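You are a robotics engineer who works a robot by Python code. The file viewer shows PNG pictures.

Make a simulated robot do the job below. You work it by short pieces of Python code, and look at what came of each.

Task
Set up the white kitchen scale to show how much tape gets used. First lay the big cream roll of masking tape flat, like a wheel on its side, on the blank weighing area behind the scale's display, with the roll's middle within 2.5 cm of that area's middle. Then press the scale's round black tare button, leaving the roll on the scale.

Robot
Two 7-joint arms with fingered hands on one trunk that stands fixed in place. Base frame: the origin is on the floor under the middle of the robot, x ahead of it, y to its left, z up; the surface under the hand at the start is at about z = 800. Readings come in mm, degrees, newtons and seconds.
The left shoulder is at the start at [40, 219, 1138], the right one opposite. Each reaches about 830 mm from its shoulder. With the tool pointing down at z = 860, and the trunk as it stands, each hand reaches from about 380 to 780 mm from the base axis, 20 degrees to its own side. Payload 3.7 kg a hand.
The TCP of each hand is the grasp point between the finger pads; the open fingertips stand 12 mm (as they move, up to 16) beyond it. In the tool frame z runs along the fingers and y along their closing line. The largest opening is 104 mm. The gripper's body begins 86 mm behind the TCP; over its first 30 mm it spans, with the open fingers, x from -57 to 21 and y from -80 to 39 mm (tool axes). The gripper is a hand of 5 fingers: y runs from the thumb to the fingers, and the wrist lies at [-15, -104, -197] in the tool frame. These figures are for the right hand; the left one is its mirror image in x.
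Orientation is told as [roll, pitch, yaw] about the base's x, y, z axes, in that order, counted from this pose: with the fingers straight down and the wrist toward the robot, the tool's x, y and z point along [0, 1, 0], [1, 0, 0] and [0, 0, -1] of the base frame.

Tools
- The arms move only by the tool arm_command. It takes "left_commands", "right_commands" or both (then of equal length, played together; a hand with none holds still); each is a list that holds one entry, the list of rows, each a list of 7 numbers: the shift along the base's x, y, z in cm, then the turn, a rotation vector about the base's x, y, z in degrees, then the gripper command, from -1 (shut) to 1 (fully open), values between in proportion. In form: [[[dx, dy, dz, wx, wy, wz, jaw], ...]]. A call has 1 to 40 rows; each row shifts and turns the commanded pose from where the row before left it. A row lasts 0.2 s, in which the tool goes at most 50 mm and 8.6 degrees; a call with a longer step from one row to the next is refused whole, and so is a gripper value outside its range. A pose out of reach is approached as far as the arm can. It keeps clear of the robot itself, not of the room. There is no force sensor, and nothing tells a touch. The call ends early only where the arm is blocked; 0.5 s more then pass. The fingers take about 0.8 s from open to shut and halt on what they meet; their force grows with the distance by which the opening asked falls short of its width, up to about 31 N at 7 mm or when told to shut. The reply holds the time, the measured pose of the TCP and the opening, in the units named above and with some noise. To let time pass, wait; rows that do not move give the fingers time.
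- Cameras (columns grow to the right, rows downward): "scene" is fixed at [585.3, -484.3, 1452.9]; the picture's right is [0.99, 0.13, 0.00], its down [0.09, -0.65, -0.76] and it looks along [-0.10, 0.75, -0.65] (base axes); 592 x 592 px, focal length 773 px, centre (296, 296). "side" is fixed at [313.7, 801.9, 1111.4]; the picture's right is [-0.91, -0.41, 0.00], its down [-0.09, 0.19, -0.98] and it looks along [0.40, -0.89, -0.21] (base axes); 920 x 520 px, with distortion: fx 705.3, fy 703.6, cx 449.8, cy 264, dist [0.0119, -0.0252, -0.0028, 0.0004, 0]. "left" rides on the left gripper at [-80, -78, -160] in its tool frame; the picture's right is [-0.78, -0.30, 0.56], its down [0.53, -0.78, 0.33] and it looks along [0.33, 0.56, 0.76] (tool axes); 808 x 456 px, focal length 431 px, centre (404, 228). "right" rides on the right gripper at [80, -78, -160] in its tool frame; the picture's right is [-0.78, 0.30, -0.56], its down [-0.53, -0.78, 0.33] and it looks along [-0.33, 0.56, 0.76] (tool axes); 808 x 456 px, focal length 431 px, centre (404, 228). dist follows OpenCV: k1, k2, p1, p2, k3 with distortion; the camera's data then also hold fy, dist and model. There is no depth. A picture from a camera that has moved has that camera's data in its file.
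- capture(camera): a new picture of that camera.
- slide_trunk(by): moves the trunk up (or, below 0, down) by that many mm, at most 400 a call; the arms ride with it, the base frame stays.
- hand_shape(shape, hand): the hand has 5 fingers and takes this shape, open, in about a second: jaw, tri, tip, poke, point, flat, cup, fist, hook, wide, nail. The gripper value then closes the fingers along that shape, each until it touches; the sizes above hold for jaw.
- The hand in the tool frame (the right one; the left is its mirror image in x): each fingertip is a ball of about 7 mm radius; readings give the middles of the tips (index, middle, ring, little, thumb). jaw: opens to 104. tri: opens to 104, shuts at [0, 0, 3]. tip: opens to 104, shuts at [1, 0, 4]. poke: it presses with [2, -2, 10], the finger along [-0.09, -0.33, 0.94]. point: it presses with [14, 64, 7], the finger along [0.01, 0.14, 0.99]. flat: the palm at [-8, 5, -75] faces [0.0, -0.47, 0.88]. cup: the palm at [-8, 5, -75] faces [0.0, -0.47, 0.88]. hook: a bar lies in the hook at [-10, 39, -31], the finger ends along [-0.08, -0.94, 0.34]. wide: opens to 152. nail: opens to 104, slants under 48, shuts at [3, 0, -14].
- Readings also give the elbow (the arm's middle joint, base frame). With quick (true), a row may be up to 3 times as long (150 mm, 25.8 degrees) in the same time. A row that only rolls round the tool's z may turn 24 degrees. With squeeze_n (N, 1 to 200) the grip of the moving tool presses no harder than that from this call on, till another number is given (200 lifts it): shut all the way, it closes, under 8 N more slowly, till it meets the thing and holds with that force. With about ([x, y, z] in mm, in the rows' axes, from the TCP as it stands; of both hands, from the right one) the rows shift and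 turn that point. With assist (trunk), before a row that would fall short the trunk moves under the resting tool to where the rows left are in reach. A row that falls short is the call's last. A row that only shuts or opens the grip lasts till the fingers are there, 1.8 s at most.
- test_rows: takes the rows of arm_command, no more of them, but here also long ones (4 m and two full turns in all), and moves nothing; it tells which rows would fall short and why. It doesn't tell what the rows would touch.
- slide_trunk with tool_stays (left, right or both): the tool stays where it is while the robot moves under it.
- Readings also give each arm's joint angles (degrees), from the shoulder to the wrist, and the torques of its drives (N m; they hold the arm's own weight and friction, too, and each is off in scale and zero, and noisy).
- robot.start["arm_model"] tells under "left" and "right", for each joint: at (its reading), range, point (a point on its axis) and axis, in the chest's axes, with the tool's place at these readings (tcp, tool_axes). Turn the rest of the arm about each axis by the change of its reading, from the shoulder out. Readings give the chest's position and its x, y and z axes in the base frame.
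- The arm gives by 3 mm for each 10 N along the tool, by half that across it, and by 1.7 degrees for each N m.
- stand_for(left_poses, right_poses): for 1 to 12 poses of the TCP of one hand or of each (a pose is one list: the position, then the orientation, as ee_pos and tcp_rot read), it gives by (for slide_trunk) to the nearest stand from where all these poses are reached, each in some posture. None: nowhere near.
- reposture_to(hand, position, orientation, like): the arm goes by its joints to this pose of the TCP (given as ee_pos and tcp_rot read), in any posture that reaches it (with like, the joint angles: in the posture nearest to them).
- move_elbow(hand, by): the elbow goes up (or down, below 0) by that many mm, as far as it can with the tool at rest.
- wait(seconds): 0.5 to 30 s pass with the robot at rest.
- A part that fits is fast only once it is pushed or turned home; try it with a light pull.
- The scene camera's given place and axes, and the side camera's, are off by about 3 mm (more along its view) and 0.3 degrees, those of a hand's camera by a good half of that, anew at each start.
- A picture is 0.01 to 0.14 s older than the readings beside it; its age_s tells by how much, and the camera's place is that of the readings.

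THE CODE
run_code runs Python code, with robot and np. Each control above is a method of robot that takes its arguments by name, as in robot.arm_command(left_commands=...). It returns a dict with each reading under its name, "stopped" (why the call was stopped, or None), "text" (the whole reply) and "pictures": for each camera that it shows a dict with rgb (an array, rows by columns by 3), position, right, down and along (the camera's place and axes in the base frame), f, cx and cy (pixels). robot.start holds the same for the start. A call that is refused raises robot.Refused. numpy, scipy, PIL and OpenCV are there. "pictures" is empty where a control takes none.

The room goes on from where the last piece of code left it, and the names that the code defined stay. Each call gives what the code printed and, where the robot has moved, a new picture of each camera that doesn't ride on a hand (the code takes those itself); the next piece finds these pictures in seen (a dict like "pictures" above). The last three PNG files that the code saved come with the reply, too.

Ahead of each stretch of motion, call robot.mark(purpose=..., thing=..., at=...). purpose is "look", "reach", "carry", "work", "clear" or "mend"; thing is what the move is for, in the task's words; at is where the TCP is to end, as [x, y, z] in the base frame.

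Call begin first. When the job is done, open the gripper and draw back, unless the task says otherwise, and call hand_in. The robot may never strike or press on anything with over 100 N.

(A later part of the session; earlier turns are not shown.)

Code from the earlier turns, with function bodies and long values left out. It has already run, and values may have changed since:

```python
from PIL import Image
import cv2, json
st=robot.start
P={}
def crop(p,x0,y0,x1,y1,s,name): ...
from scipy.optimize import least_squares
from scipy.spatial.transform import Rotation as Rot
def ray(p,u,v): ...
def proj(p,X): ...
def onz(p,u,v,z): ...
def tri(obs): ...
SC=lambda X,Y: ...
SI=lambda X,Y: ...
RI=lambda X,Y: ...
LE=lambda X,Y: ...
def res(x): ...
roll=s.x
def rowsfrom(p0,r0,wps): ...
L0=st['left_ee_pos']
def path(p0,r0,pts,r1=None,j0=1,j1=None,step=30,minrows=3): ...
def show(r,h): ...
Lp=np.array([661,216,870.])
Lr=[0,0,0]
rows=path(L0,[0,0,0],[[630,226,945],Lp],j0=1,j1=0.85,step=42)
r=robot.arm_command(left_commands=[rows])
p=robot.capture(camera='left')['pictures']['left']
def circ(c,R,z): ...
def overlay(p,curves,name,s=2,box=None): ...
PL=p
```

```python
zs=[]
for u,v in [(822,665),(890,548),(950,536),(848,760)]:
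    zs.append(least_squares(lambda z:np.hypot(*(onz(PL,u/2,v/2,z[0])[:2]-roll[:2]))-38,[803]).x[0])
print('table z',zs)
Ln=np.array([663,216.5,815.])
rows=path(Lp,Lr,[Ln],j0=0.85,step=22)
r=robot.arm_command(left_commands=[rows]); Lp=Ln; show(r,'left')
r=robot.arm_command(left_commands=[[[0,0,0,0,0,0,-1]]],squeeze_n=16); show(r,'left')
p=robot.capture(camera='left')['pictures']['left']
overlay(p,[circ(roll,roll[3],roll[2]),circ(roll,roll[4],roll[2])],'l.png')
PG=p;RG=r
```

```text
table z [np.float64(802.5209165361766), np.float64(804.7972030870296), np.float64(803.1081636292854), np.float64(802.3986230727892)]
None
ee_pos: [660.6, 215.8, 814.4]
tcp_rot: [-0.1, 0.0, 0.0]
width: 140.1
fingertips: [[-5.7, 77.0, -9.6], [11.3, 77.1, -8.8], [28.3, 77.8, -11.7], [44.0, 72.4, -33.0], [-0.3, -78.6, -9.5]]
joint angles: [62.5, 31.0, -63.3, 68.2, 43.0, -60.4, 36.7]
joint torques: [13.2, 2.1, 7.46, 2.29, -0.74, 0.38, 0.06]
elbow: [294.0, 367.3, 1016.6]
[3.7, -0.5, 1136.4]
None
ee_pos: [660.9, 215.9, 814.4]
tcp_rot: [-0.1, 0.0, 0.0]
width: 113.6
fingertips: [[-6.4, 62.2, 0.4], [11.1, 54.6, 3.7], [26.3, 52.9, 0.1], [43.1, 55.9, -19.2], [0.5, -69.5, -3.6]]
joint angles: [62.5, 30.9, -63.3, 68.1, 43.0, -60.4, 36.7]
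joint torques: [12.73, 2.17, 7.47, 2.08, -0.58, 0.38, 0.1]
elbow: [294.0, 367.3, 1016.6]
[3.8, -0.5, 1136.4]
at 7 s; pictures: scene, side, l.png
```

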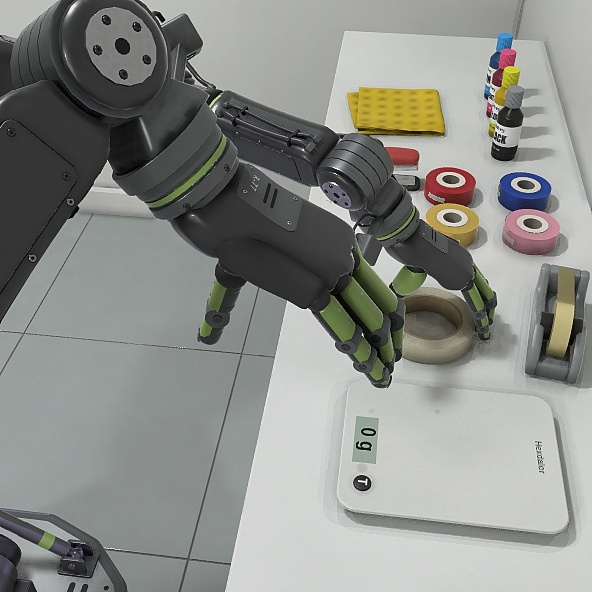

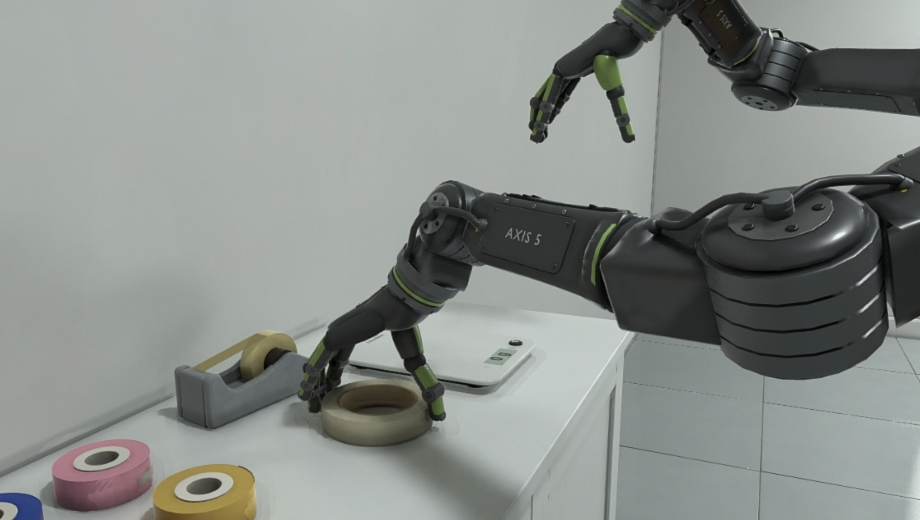

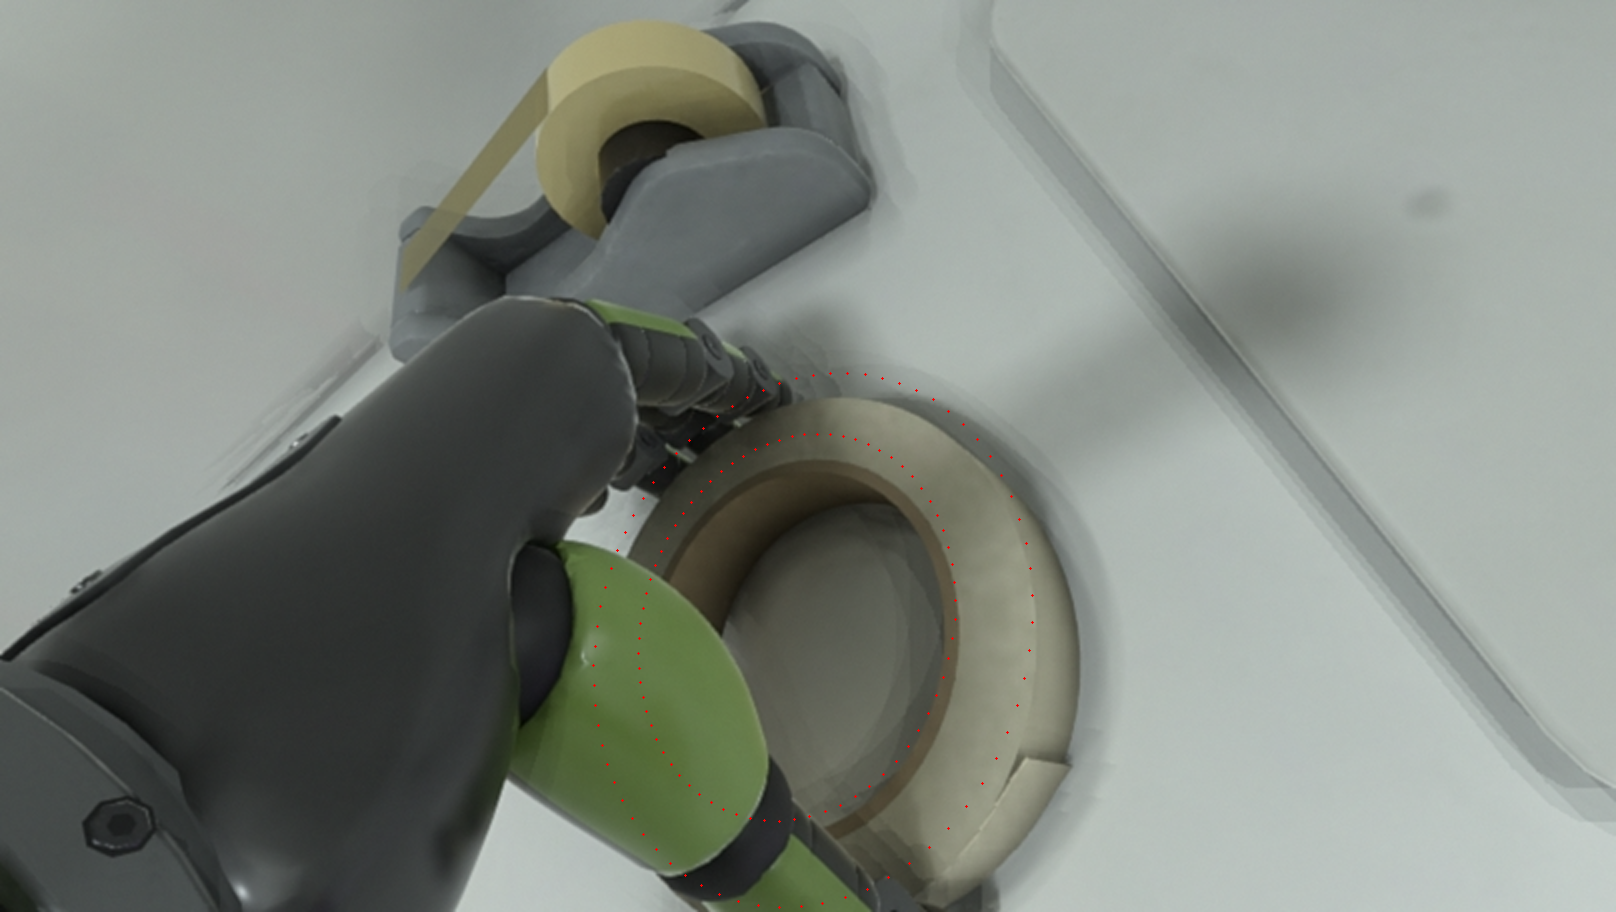

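```python
def fitroll(p,outer,inner,z=None,x0=(655,220,828)):
    def res(x):
        zz=x[2] if z is None else z
        return [np.hypot(*(onz(p,u/2,v/2,zz)[:2]-x[:2]))-R for D,R in ((outer,55.7),(inner,40.8)) for u,v in D]
    s=least_squares(res,x0);return s.x,np.std(s.fun)
c,e=fitroll(PG,[(845,398),(930,425),(1000,500),(1037,640),(1020,750),(750,420),(680,475),(632,550)],[(820,460),(900,487),(950,570),(958,650),(920,760),(840,835),(740,485),(670,570)])
print(c,e,'offset',c-np.array(RG['left_ee_pos']))
robot.mark(purpose='carry',thing='big cream roll of masking tape',at=[700,26,832])
Ln=np.array([665,210,866.])
rows=path(Lp,Lr,[[663,216.5,835],Ln],j0=-1,step=20)
r=robot.arm_command(left_commands=[rows]); Lp=Ln; show(r,'left')
p=robot.capture(camera='left')['pictures']['left']
off=c-np.array(RG['left_ee_pos']); cc=np.array(r['left_ee_pos'])+off
overlay(p,[circ(cc,roll[3],cc[2]),circ(cc,roll[4],cc[2])],'l.png')
PH=p;RH=r
```

```text
[657.4 222.2 824.5] 0.3479093629898656 offset [-3.5  6.3 10.1]
None
ee_pos: [661.9, 209.8, 865.3]
tcp_rot: [-0.1, 0.0, 0.0]
width: 97.4
fingertips: [[-5.3, 58.3, 2.7], [11.5, 56.8, 4.0], [26.7, 53.2, 1.7], [41.7, 49.5, -15.1], [-1.0, -62.7, 0.6]]
joint angles: [66.5, 31.2, -61.5, 71.1, 44.8, -66.8, 36.2]
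joint torques: [14.61, 2.4, 8.5, 2.14, -0.61, 0.43, -0.01]
elbow: [302.2, 368.6, 1033.6]
[3.9, -0.6, 1136.3]
at 8 s; pictures: scene, side, l.png
```

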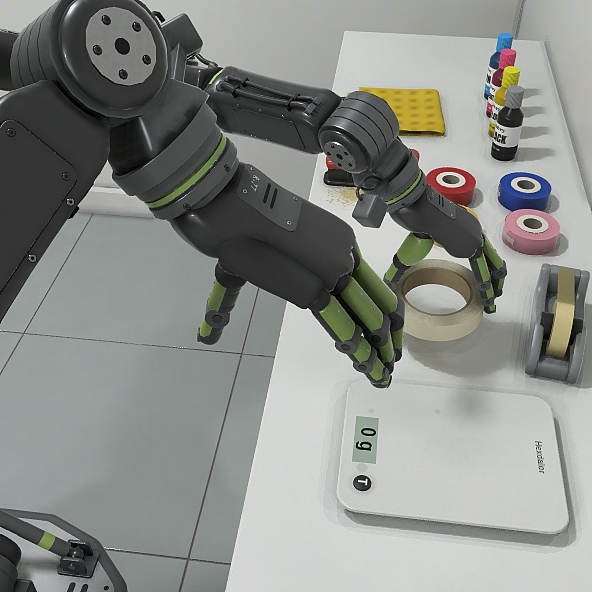

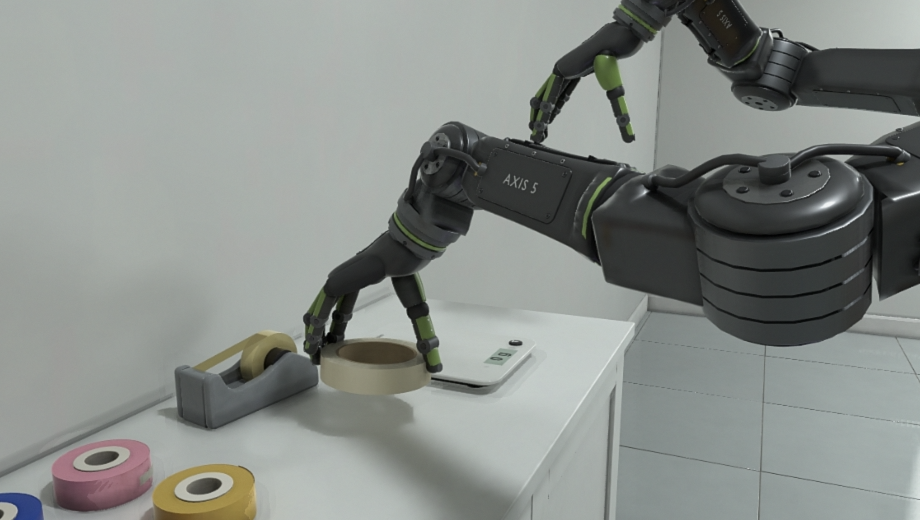

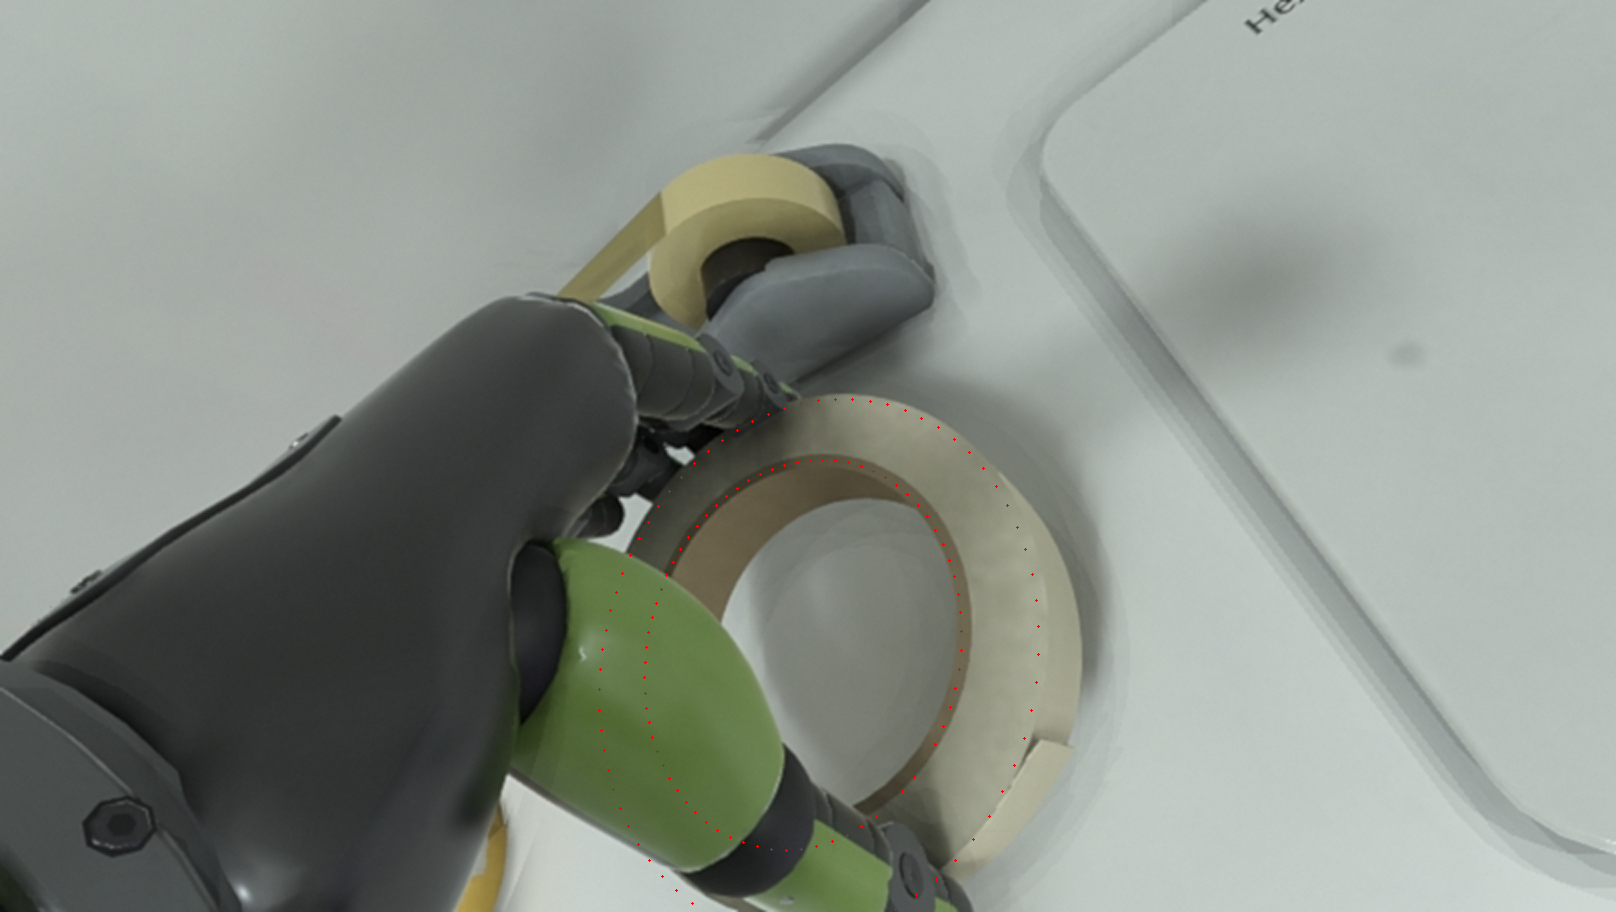

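```python
S2={c:robot.capture(camera=c) for c in ['scene','side','left']}
show(S2['left'],'left')
S2={c:S2[c]['pictures'][c] for c in S2}
crop(S2['side'],290,310,460,420,8,'a.png')
crop(S2['scene'],380,240,510,360,8,'b.png')
crop(S2['left'],300,180,560,456,4,'c.png')
```

```text
Traceback (most recent call last):
  File "code9", line 3, in <module>
    show(S2['left'],'left')
    ~~~~^^^^^^^^^^^^^^^^^^^
  File "code6", line 16, in show
    print(r['stopped'],*[f"{k}: {r[h+'_'+k]}" for k in ('ee_pos','tcp_rot','width','fingertips','joint angles','joint torques','elbow')],r['chest position'],sep='\n')
                                 ~^^^^^^^^^
KeyError: 'left_ee_pos'
at 8 s; pictures: none, as the robot has not moved
```

```python
S2={c:S2[c]['pictures'][c] for c in S2}
crop(S2['side'],290,310,460,420,8,'a.png')
crop(S2['scene'],380,240,510,360,8,'b.png')
crop(S2['left'],300,180,560,456,4,'c.png')
```

```text
at 8 s; pictures: a.png, b.png, c.png
```

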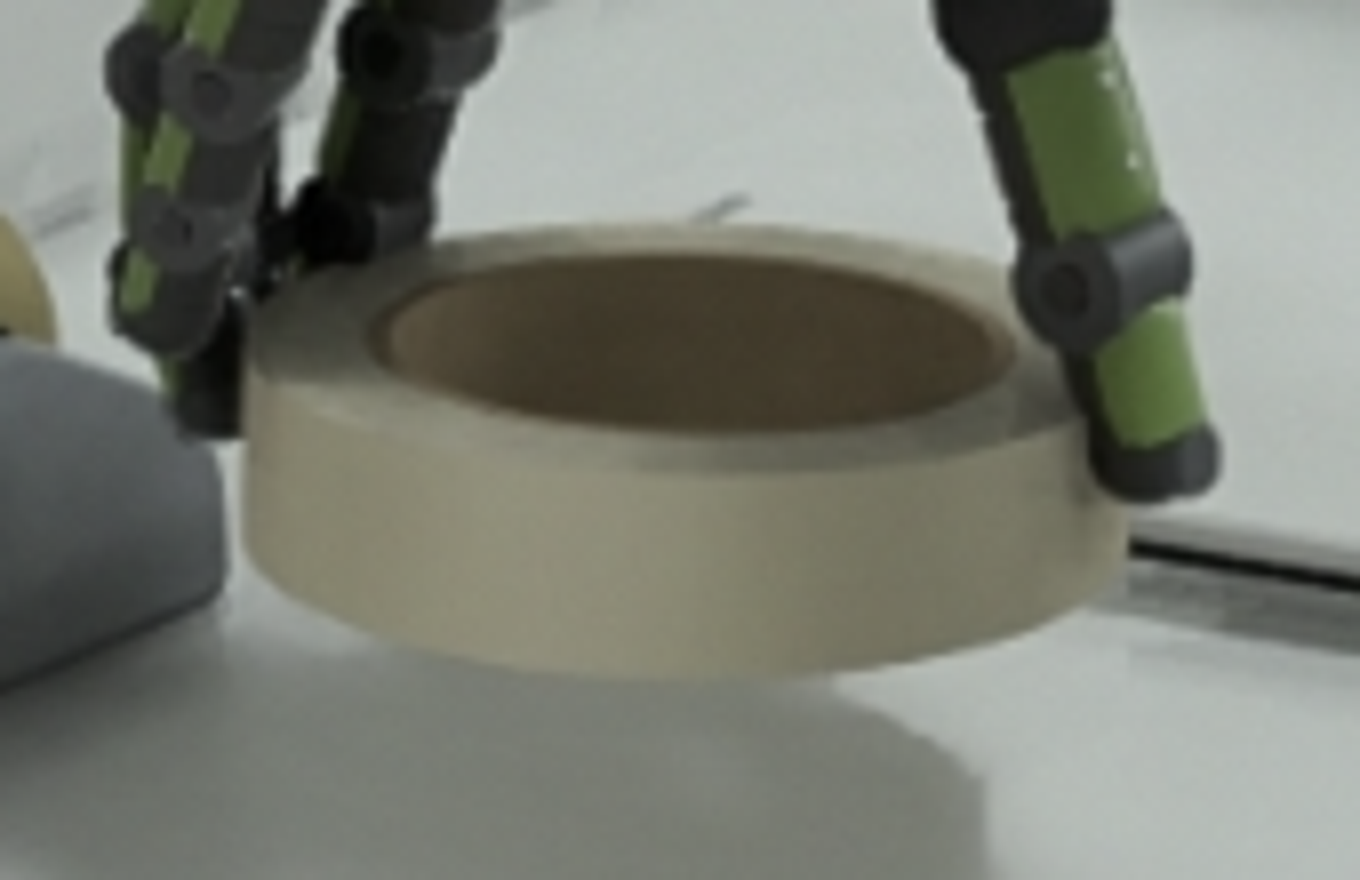

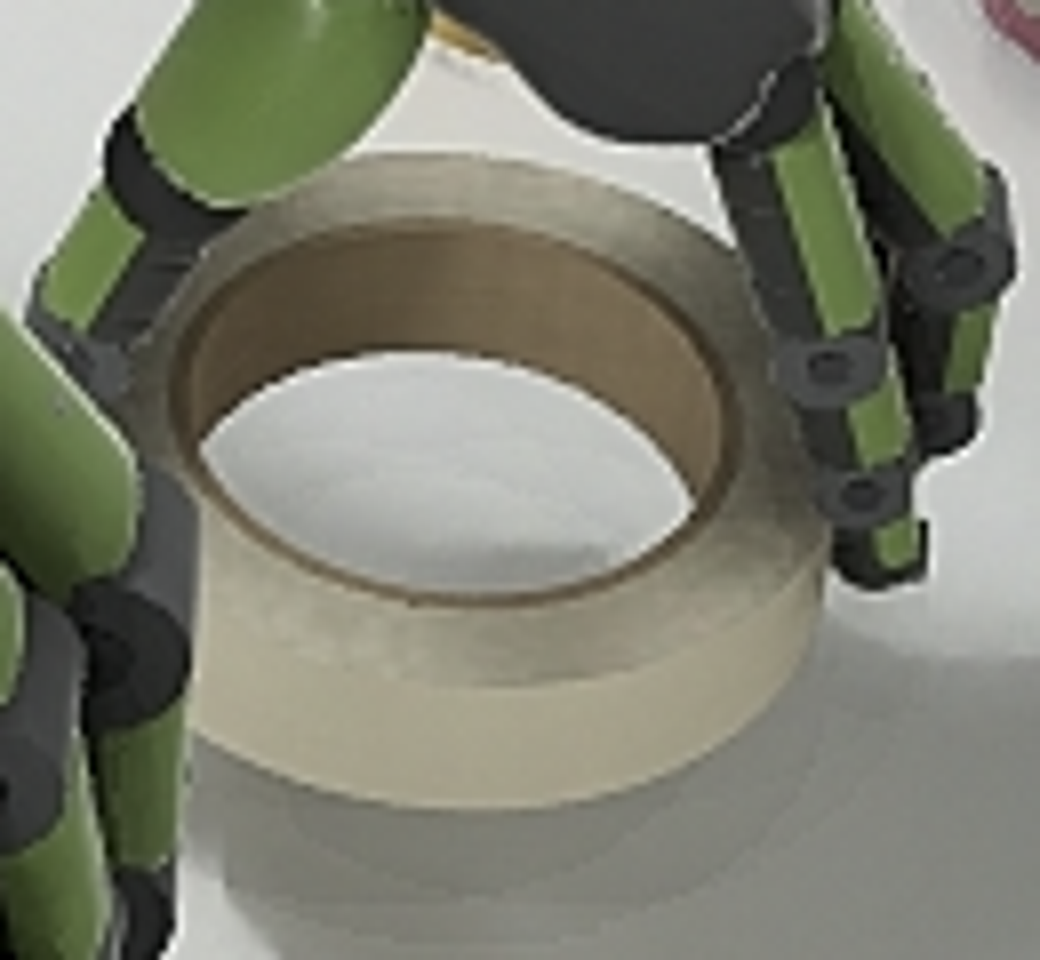

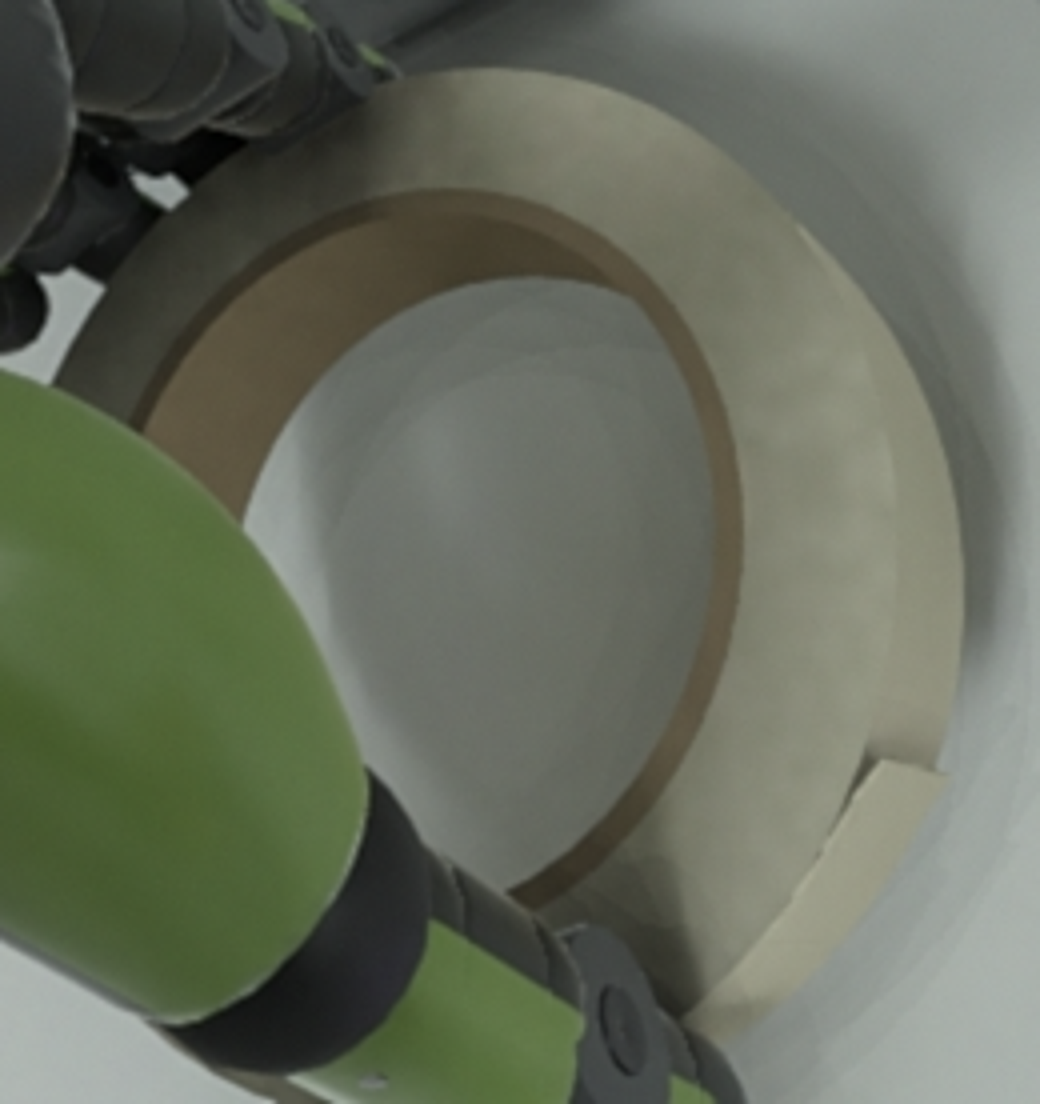

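```python
def fitpose(obs,x0):
    # obs: list of (p,u,v,R,h,w): h = distance under the top face
    def res(x):
        n=Rot.from_rotvec([x[3],x[4],0],degrees=True).apply([0,0,1]);out=[]
        a=np.linspace(0,2*np.pi,1441)
        Rm=Rot.from_rotvec([x[3],x[4],0],degrees=True)
        for p,u,v,R,h in obs:
            C=Rm.apply(np.c_[R*np.cos(a),R*np.sin(a),-h+0*a])+x[:3]
            o,d=ray(p,u,v); D=C-o; D=D-np.outer(D@d,d)
            i=np.argmin((D**2).sum(1)); t=D[(i+1)%1440]-D[i-1]; t/=np.linalg.norm(t)
            out.append(D[i]@np.cross(d,t))
        return out
    s=least_squares(res,x0,diff_step=None);return s.x,np.std(s.fun)
a=lambda X,Y,R,h:(S2['side'],290+X/8,310+Y/8,R,h)
b=lambda X,Y,R,h:(S2['scene'],380+X/8,240+Y/8,R,h)
c_=lambda X,Y,R,h:(S2['left'],300+X/4,180+Y/4,R,h)
Ro,Ri,H=55.7,40.8,24
obs=[a(X,Y,Ro,0) for X,Y in [(245,340),(400,440),(700,475),(950,460),(680,220),(450,238),(950,255)]]+[a(X,Y,Ri,0) for X,Y in [(370,335),(680,250),(1018,350),(700,436)]]+[a(X,Y,Ro,H) for X,Y in [(400,648),(680,682),(1000,642)]]
obs+=[b(X,Y,Ro,0) for X,Y in [(430,152),(650,205),(500,688),(700,645)]]+[b(X,Y,Ri,0) for X,Y in [(168,400),(430,216),(745,440),(480,608),(260,550),(650,320)]]+[b(X,Y,Ro,H) for X,Y in [(490,810),(250,762),(720,745)]]
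obs+=[c_(X,Y,Ro,0) for X,Y in [(490,68),(700,140),(200,185),(60,375),(895,530),(868,740)]]+[c_(X,Y,Ri,0) for X,Y in [(450,188),(640,268),(745,530),(690,760),(540,908),(250,262),(135,415)]]+[c_(X,Y,Ro,H) for X,Y in [(964,600),(925,400)]]
x,e=fitpose(obs,[660,215,873,0,0]);print(x,e)
tcp=np.array(RH['left_ee_pos']);print('top centre rel TCP',x[:3]-tcp)
x2,e=fitpose([o for o in obs if o[0] is S2['left']],x);print(x2,e)
print(np.abs(S2['left']['rgb'].astype(int)-PH['rgb']).mean())
hold=x
```

```text
[658.8 213.2 874.2   3.5  -1.2] 1.5729141009472656
top centre rel TCP [-3.1  3.4  8.9]
[660.9 215.6 871.8   2.6  -3.1] 0.1819409992613008
16.83737008569278
at 8 s; pictures: none, as the robot has not moved
```

```python
robot.mark(purpose='carry',thing='big cream roll of masking tape',at=[695,24,838])
mid=np.array([697.5,24.5,850.])
rows=path(Lp,Lr,[[676,140,872],[693,55,868],mid],r1=[0,0,-15],j0=-1,step=28)
# blend the final descent into the end of the carry
rows[-1][2]-=0.15
rows+=[[0,0,-0.45,0,0,0,-1],[0,0,-0.35,0,0,0,-1],[0,0,-0.2,0,0,0,-1]]
print(len(rows),robot.test_rows(left_commands=[rows])['text'])
r=robot.arm_command(left_commands=[rows]); Lp=Lp+10*np.array(rows)[:,:3].sum(0); Lr=[0,0,-15]; print(Lp); show(r,'left')
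S3={c:robot.capture(camera=c)['pictures'][c] for c in ['scene','side','left','right']}
tg=[694,29.5]
overlay(S3['left'],[circ(tg,55.7,845),circ(tg,40.8,845),circ(tg,55.7,821)],'l.png')
overlay(S3['side'],[circ(tg,55.7,845),circ(tg,55.7,821)],'a.png',s=6,box=(320,290,550,410))
overlay(S3['scene'],[circ(tg,55.7,845),circ(tg,55.7,821)],'b.png',s=4,box=(320,330,592,550))
```

```text
14 every row is in reach
left fingertips at the last pose, as now bent (base frame): [[750.0, 2.0, 836.0], [754.0, 19.0, 835.0], [754.0, 35.0, 838.0], [755.0, 51.0, 854.0], [634.0, 38.0, 839.0]]
[697.5  24.5 838.5]
None
ee_pos: [695.4, 22.8, 839.5]
tcp_rot: [0.1, 0.0, -15.1]
width: 97.8
fingertips: [[-5.3, 58.3, 2.7], [10.4, 56.4, 3.9], [27.1, 52.3, 0.9], [41.7, 49.5, -15.1], [-1.5, -64.4, 0.0]]
joint angles: [71.2, 2.8, -64.5, 41.6, 45.6, -56.4, 23.2]
joint torques: [14.32, 0.59, 4.93, 2.33, -0.56, 0.48, -0.01]
elbow: [344.5, 219.8, 1043.7]
[3.8, -0.7, 1135.9]
at 12 s; pictures: scene, side, l.png, a.png, b.png
```

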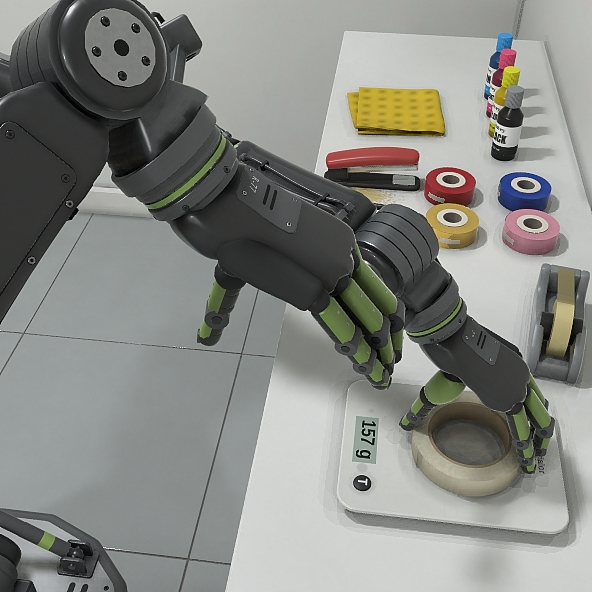

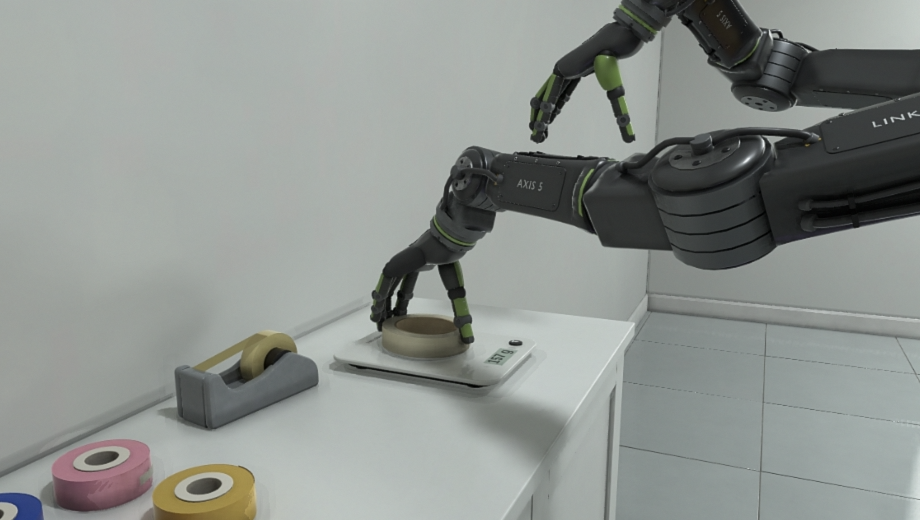

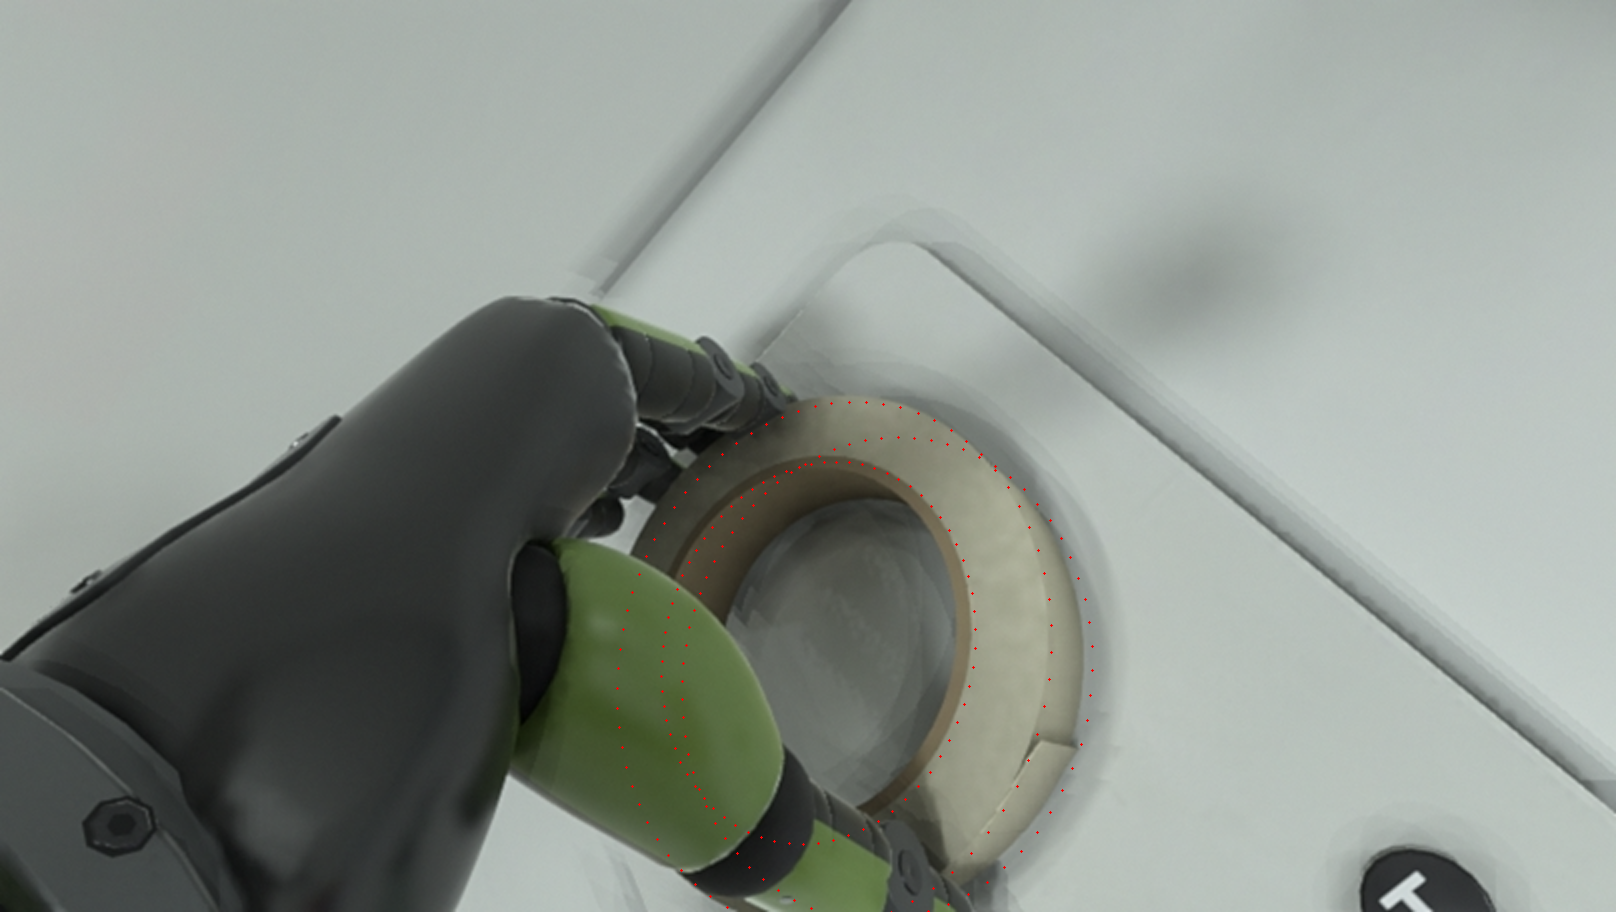

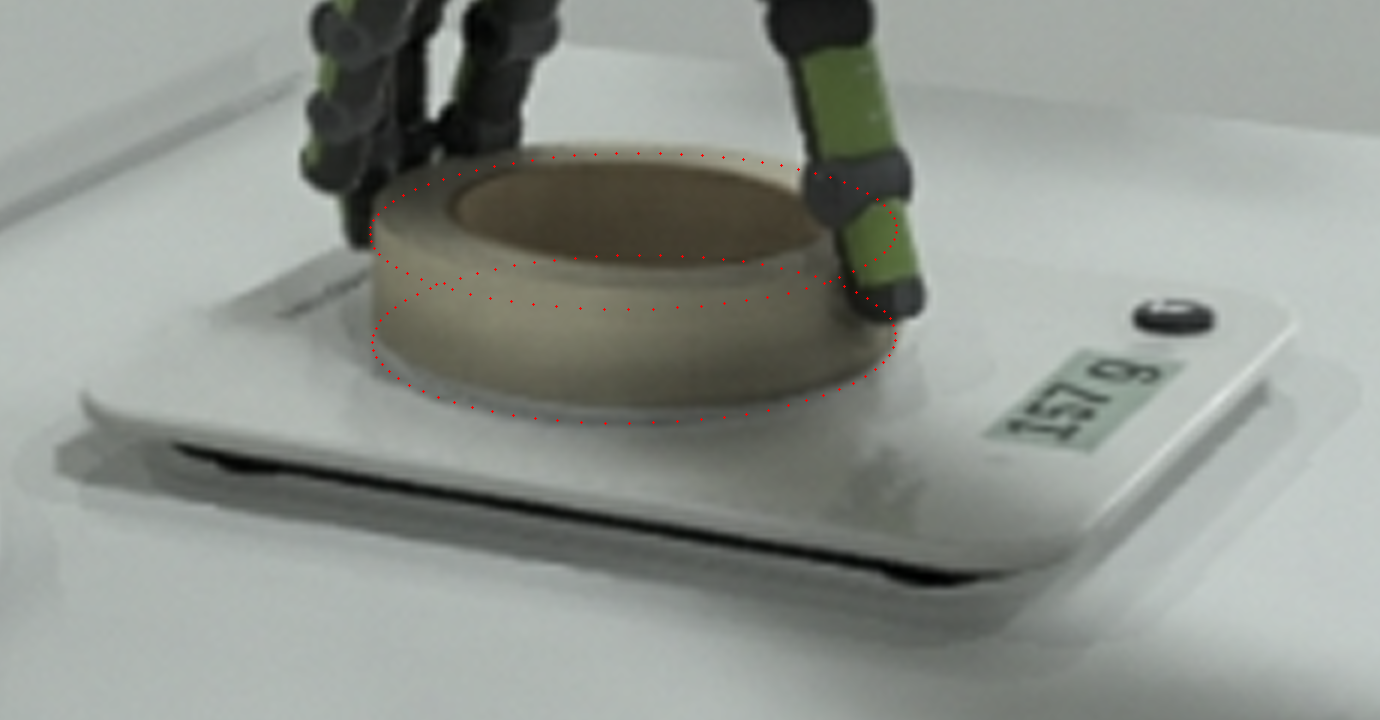

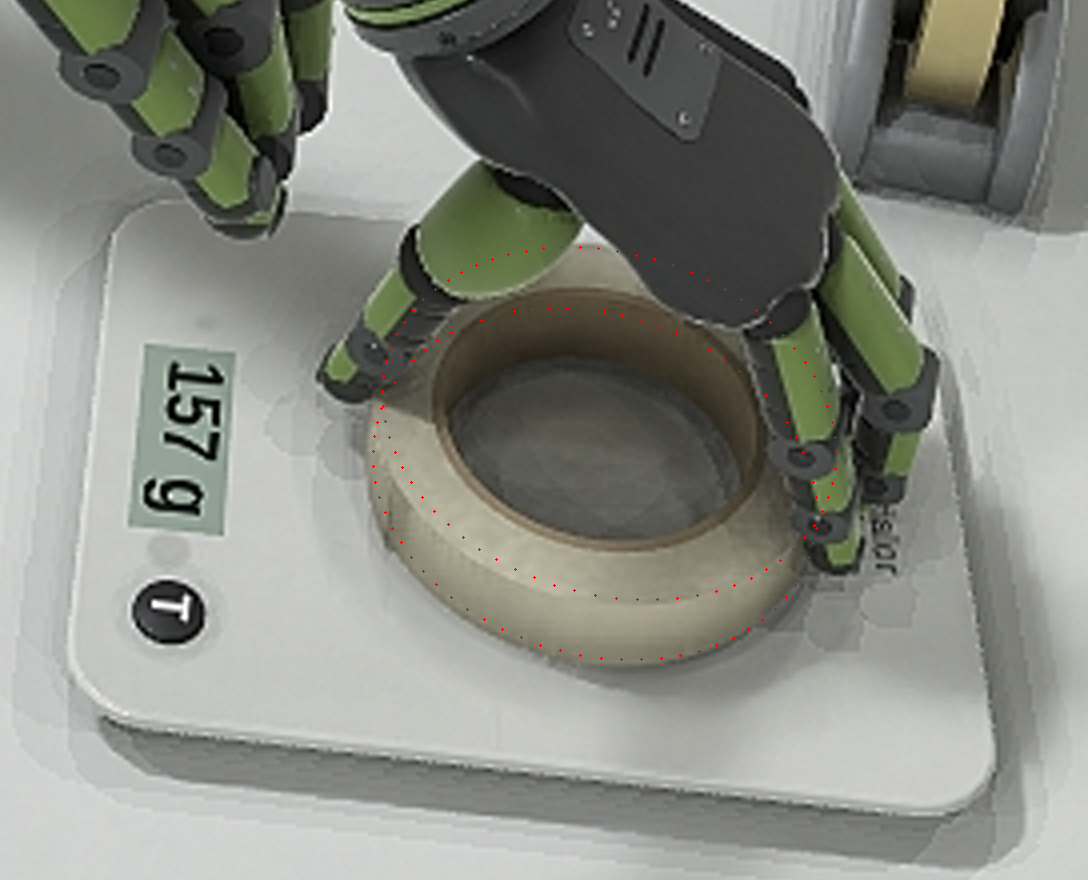

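```python
robot.mark(purpose='clear',thing='big cream roll of masking tape',at=[590,250,990])
rows=[[0,0,-0.15,0,0,0,-1],[0,0,0,0,0,0,0.85]]
r=robot.arm_command(left_commands=[rows]); Lp=Lp+np.array([0,0,-1.5]); show(r,'left')
if r['left_width']>128:
    Ln=np.array([590,250,990.])
    rows=path(Lp,Lr,[[697,25,870],[680,80,925],Ln],r1=[0,0,0],j0=0.85,step=42)
    r=robot.arm_command(left_commands=[rows]); Lp=Ln;Lr=[0,0,0]; show(r,'left')
S4={c:robot.capture(camera=c)['pictures'][c] for c in ['scene','side','right']}
overlay(S4['right'],[circ(tg,55.7,845),circ(tg,40.8,845)],'l.png',s=4,box=(0,40,320,320))
overlay(S4['scene'],[circ(tg,55.7,845),circ(tg,55.7,821)],'b.png',s=4,box=(320,330,592,550))
```

```text
None
ee_pos: [696.1, 23.2, 836.9]
tcp_rot: [0.2, -0.1, -15.1]
width: 141.1
fingertips: [[-6.0, 75.6, -8.9], [11.7, 76.8, -7.7], [27.6, 77.4, -11.8], [43.7, 74.5, -33.2], [0.2, -78.2, -8.9]]
joint angles: [71.0, 2.6, -64.6, 41.5, 45.4, -56.1, 23.3]
joint torques: [15.11, 0.47, 5.39, 2.48, -0.36, 0.56, 0.09]
elbow: [343.2, 218.4, 1042.0]
[3.8, -0.6, 1135.9]
None
ee_pos: [586.6, 248.9, 989.4]
tcp_rot: [-0.3, -0.2, -0.2]
width: 141.0
fingertips: [[-6.0, 75.6, -8.9], [11.7, 76.8, -7.7], [27.4, 78.2, -12.2], [43.7, 74.5, -33.2], [0.2, -78.5, -10.0]]
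joint angles: [73.0, 45.9, -56.0, 94.5, 54.8, -83.3, 39.4]
joint torques: [11.54, 2.44, 8.95, 1.09, -0.6, 0.5, 0.05]
elbow: [265.8, 433.4, 1082.3]
[3.4, 1.1, 1138.6]
at 16 s; pictures: scene, side, l.png, b.png
```

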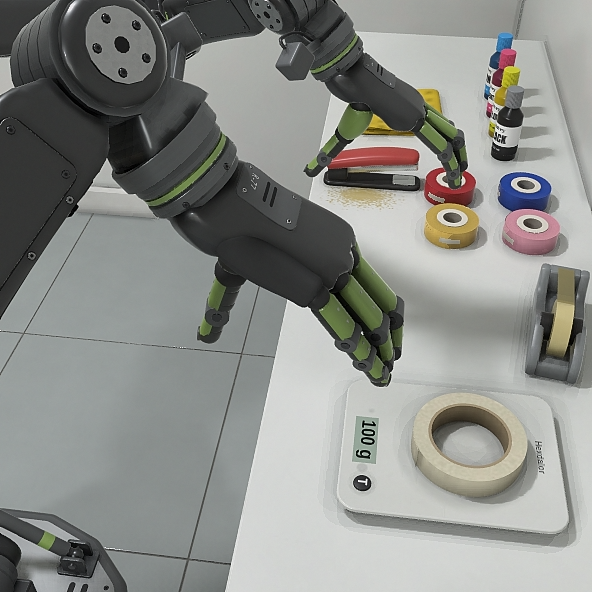

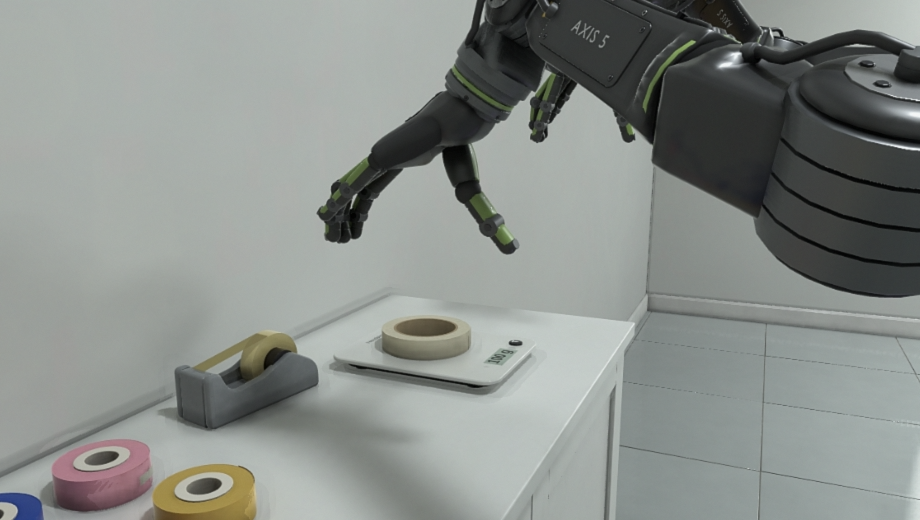

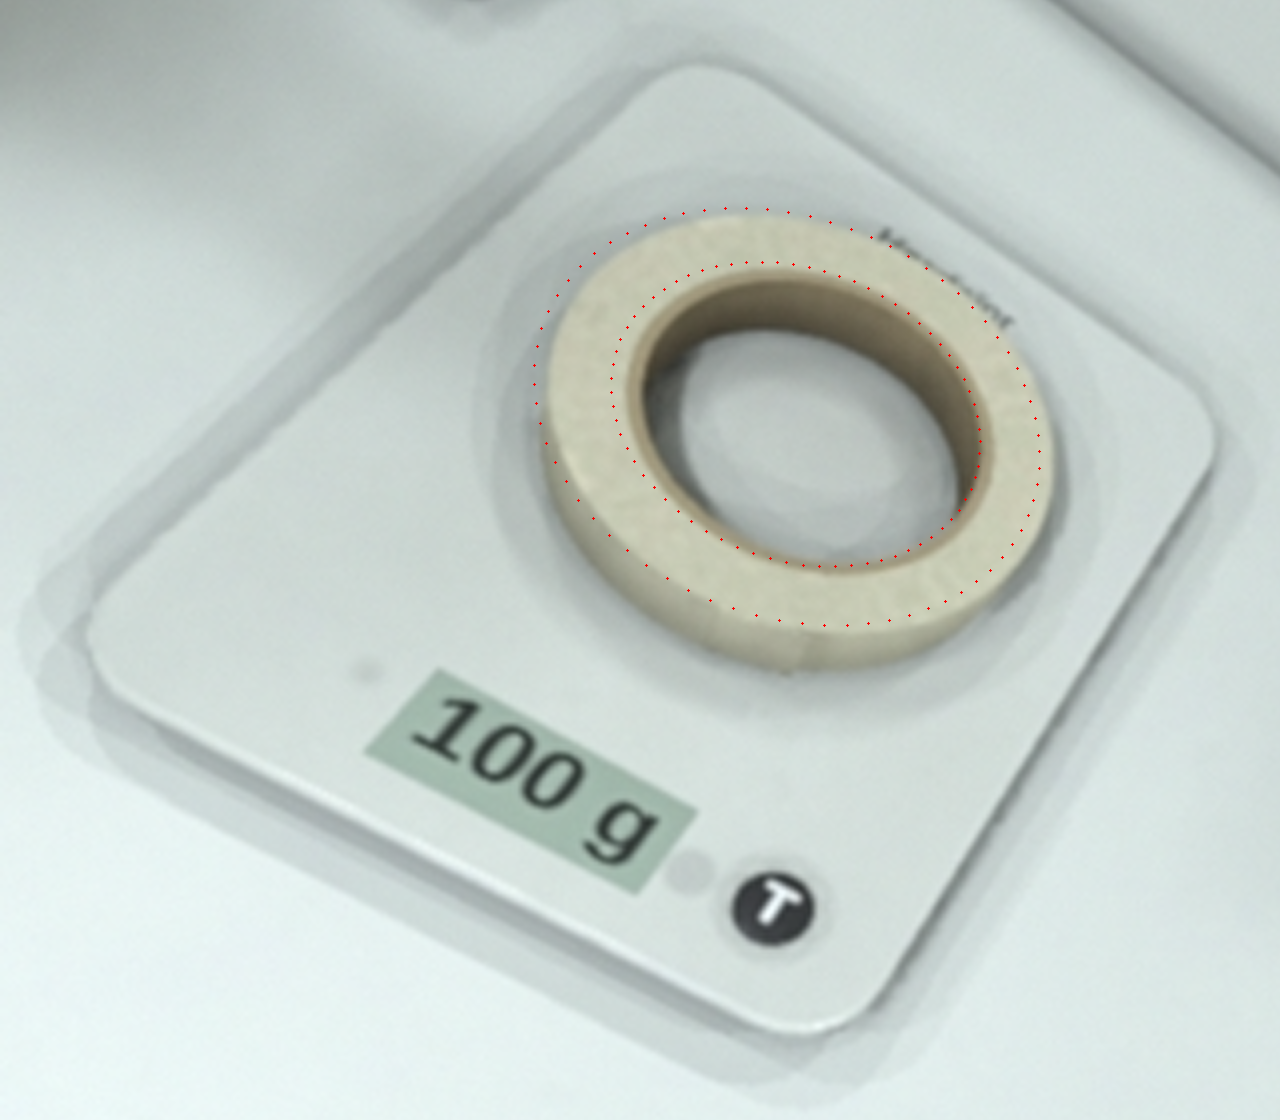

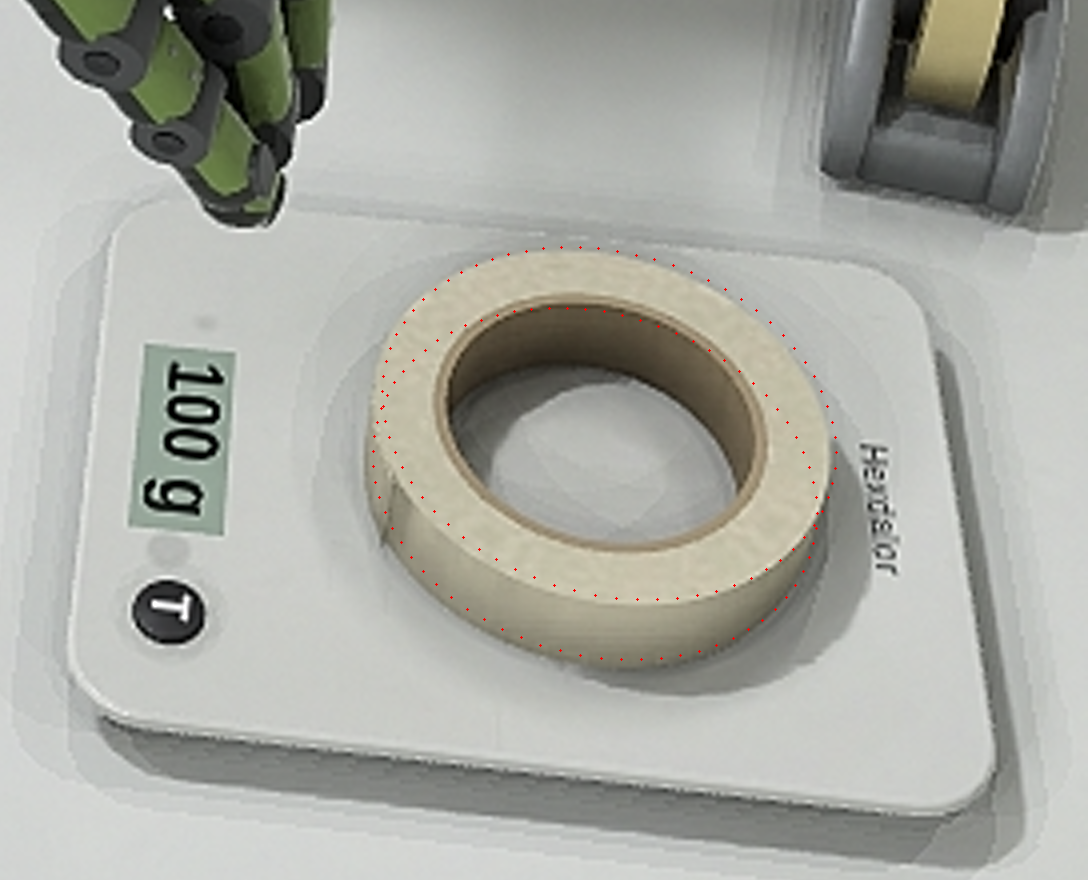

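```python
robot.mark(purpose='reach',thing="scale's round black tare button",at=[594,-28,850])
r=robot.hand_shape(shape='poke',hand='right'); show(r,'right')
Rp=np.array(st['right_ee_pos']);Rr=[0,0,0]
Rn=np.array([595.5,-27.5,852.])
rows=path(Rp,Rr,[[582,-45,940],Rn],j0=1,step=45)
t=robot.test_rows(right_commands=[rows])['text'];print(t)
if t.startswith('every row'):
    r=robot.arm_command(right_commands=[rows]); Rp=Rn; show(r,'right')
RA=r
S5={c:robot.capture(camera=c)['pictures'][c] for c in ['scene','side','right']}
btn=np.array([592.3,-25.7,824])
overlay(S5['right'],[circ(btn,9,824)[::4]],'l.png',s=2)
overlay(S5['side'],[circ(btn,9,824)[::4]],'a.png',s=6,box=(400,250,600,400))
overlay(S5['scene'],[circ(btn,9,824)[::4]],'b.png',s=4,box=(270,330,540,550))
```

```text
None
ee_pos: [535.9, -105.2, 1082.2]
tcp_rot: [0.0, 0.1, 0.0]
width: 0.0
fingertips: [[1.8, 5.6, 5.5], [-8.6, -2.7, -45.2], [-25.3, -6.8, -52.2], [-39.6, -9.5, -54.2], [11.5, 1.1, -38.9]]
joint angles: [94.0, 31.2, -68.5, 99.5, -117.1, 97.0, -118.7]
joint torques: [22.44, -0.71, 6.24, 0.6, -0.59, -0.44, 0.05]
elbow: [322.7, -368.0, 1171.1]
[3.3, 1.1, 1138.5]
every row is in reach
right fingertips at the last pose, as now bent (base frame): [[598.0, -26.0, 847.0], [590.0, -37.0, 898.0], [586.0, -53.0, 904.0], [583.0, -67.0, 907.0], [594.0, -17.0, 891.0]]
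None
ee_pos: [594.2, -28.7, 852.1]
tcp_rot: [-0.1, 0.1, -0.1]
width: 0.0
fingertips: [[3.3, -0.3, 3.3], [-9.4, -2.9, -47.0], [-24.8, -7.0, -54.8], [-36.6, -9.2, -62.1], [6.1, -3.5, -40.4]]
joint angles: [74.4, 17.8, -83.2, 81.9, -139.0, 74.1, -111.7]
joint torques: [24.72, -0.97, 5.81, 3.15, -0.52, -0.39, 0.13]
elbow: [337.1, -297.5, 1057.8]
[3.9, 0.7, 1137.7]
at 21 s; pictures: scene, side, l.png, a.png, b.png
```

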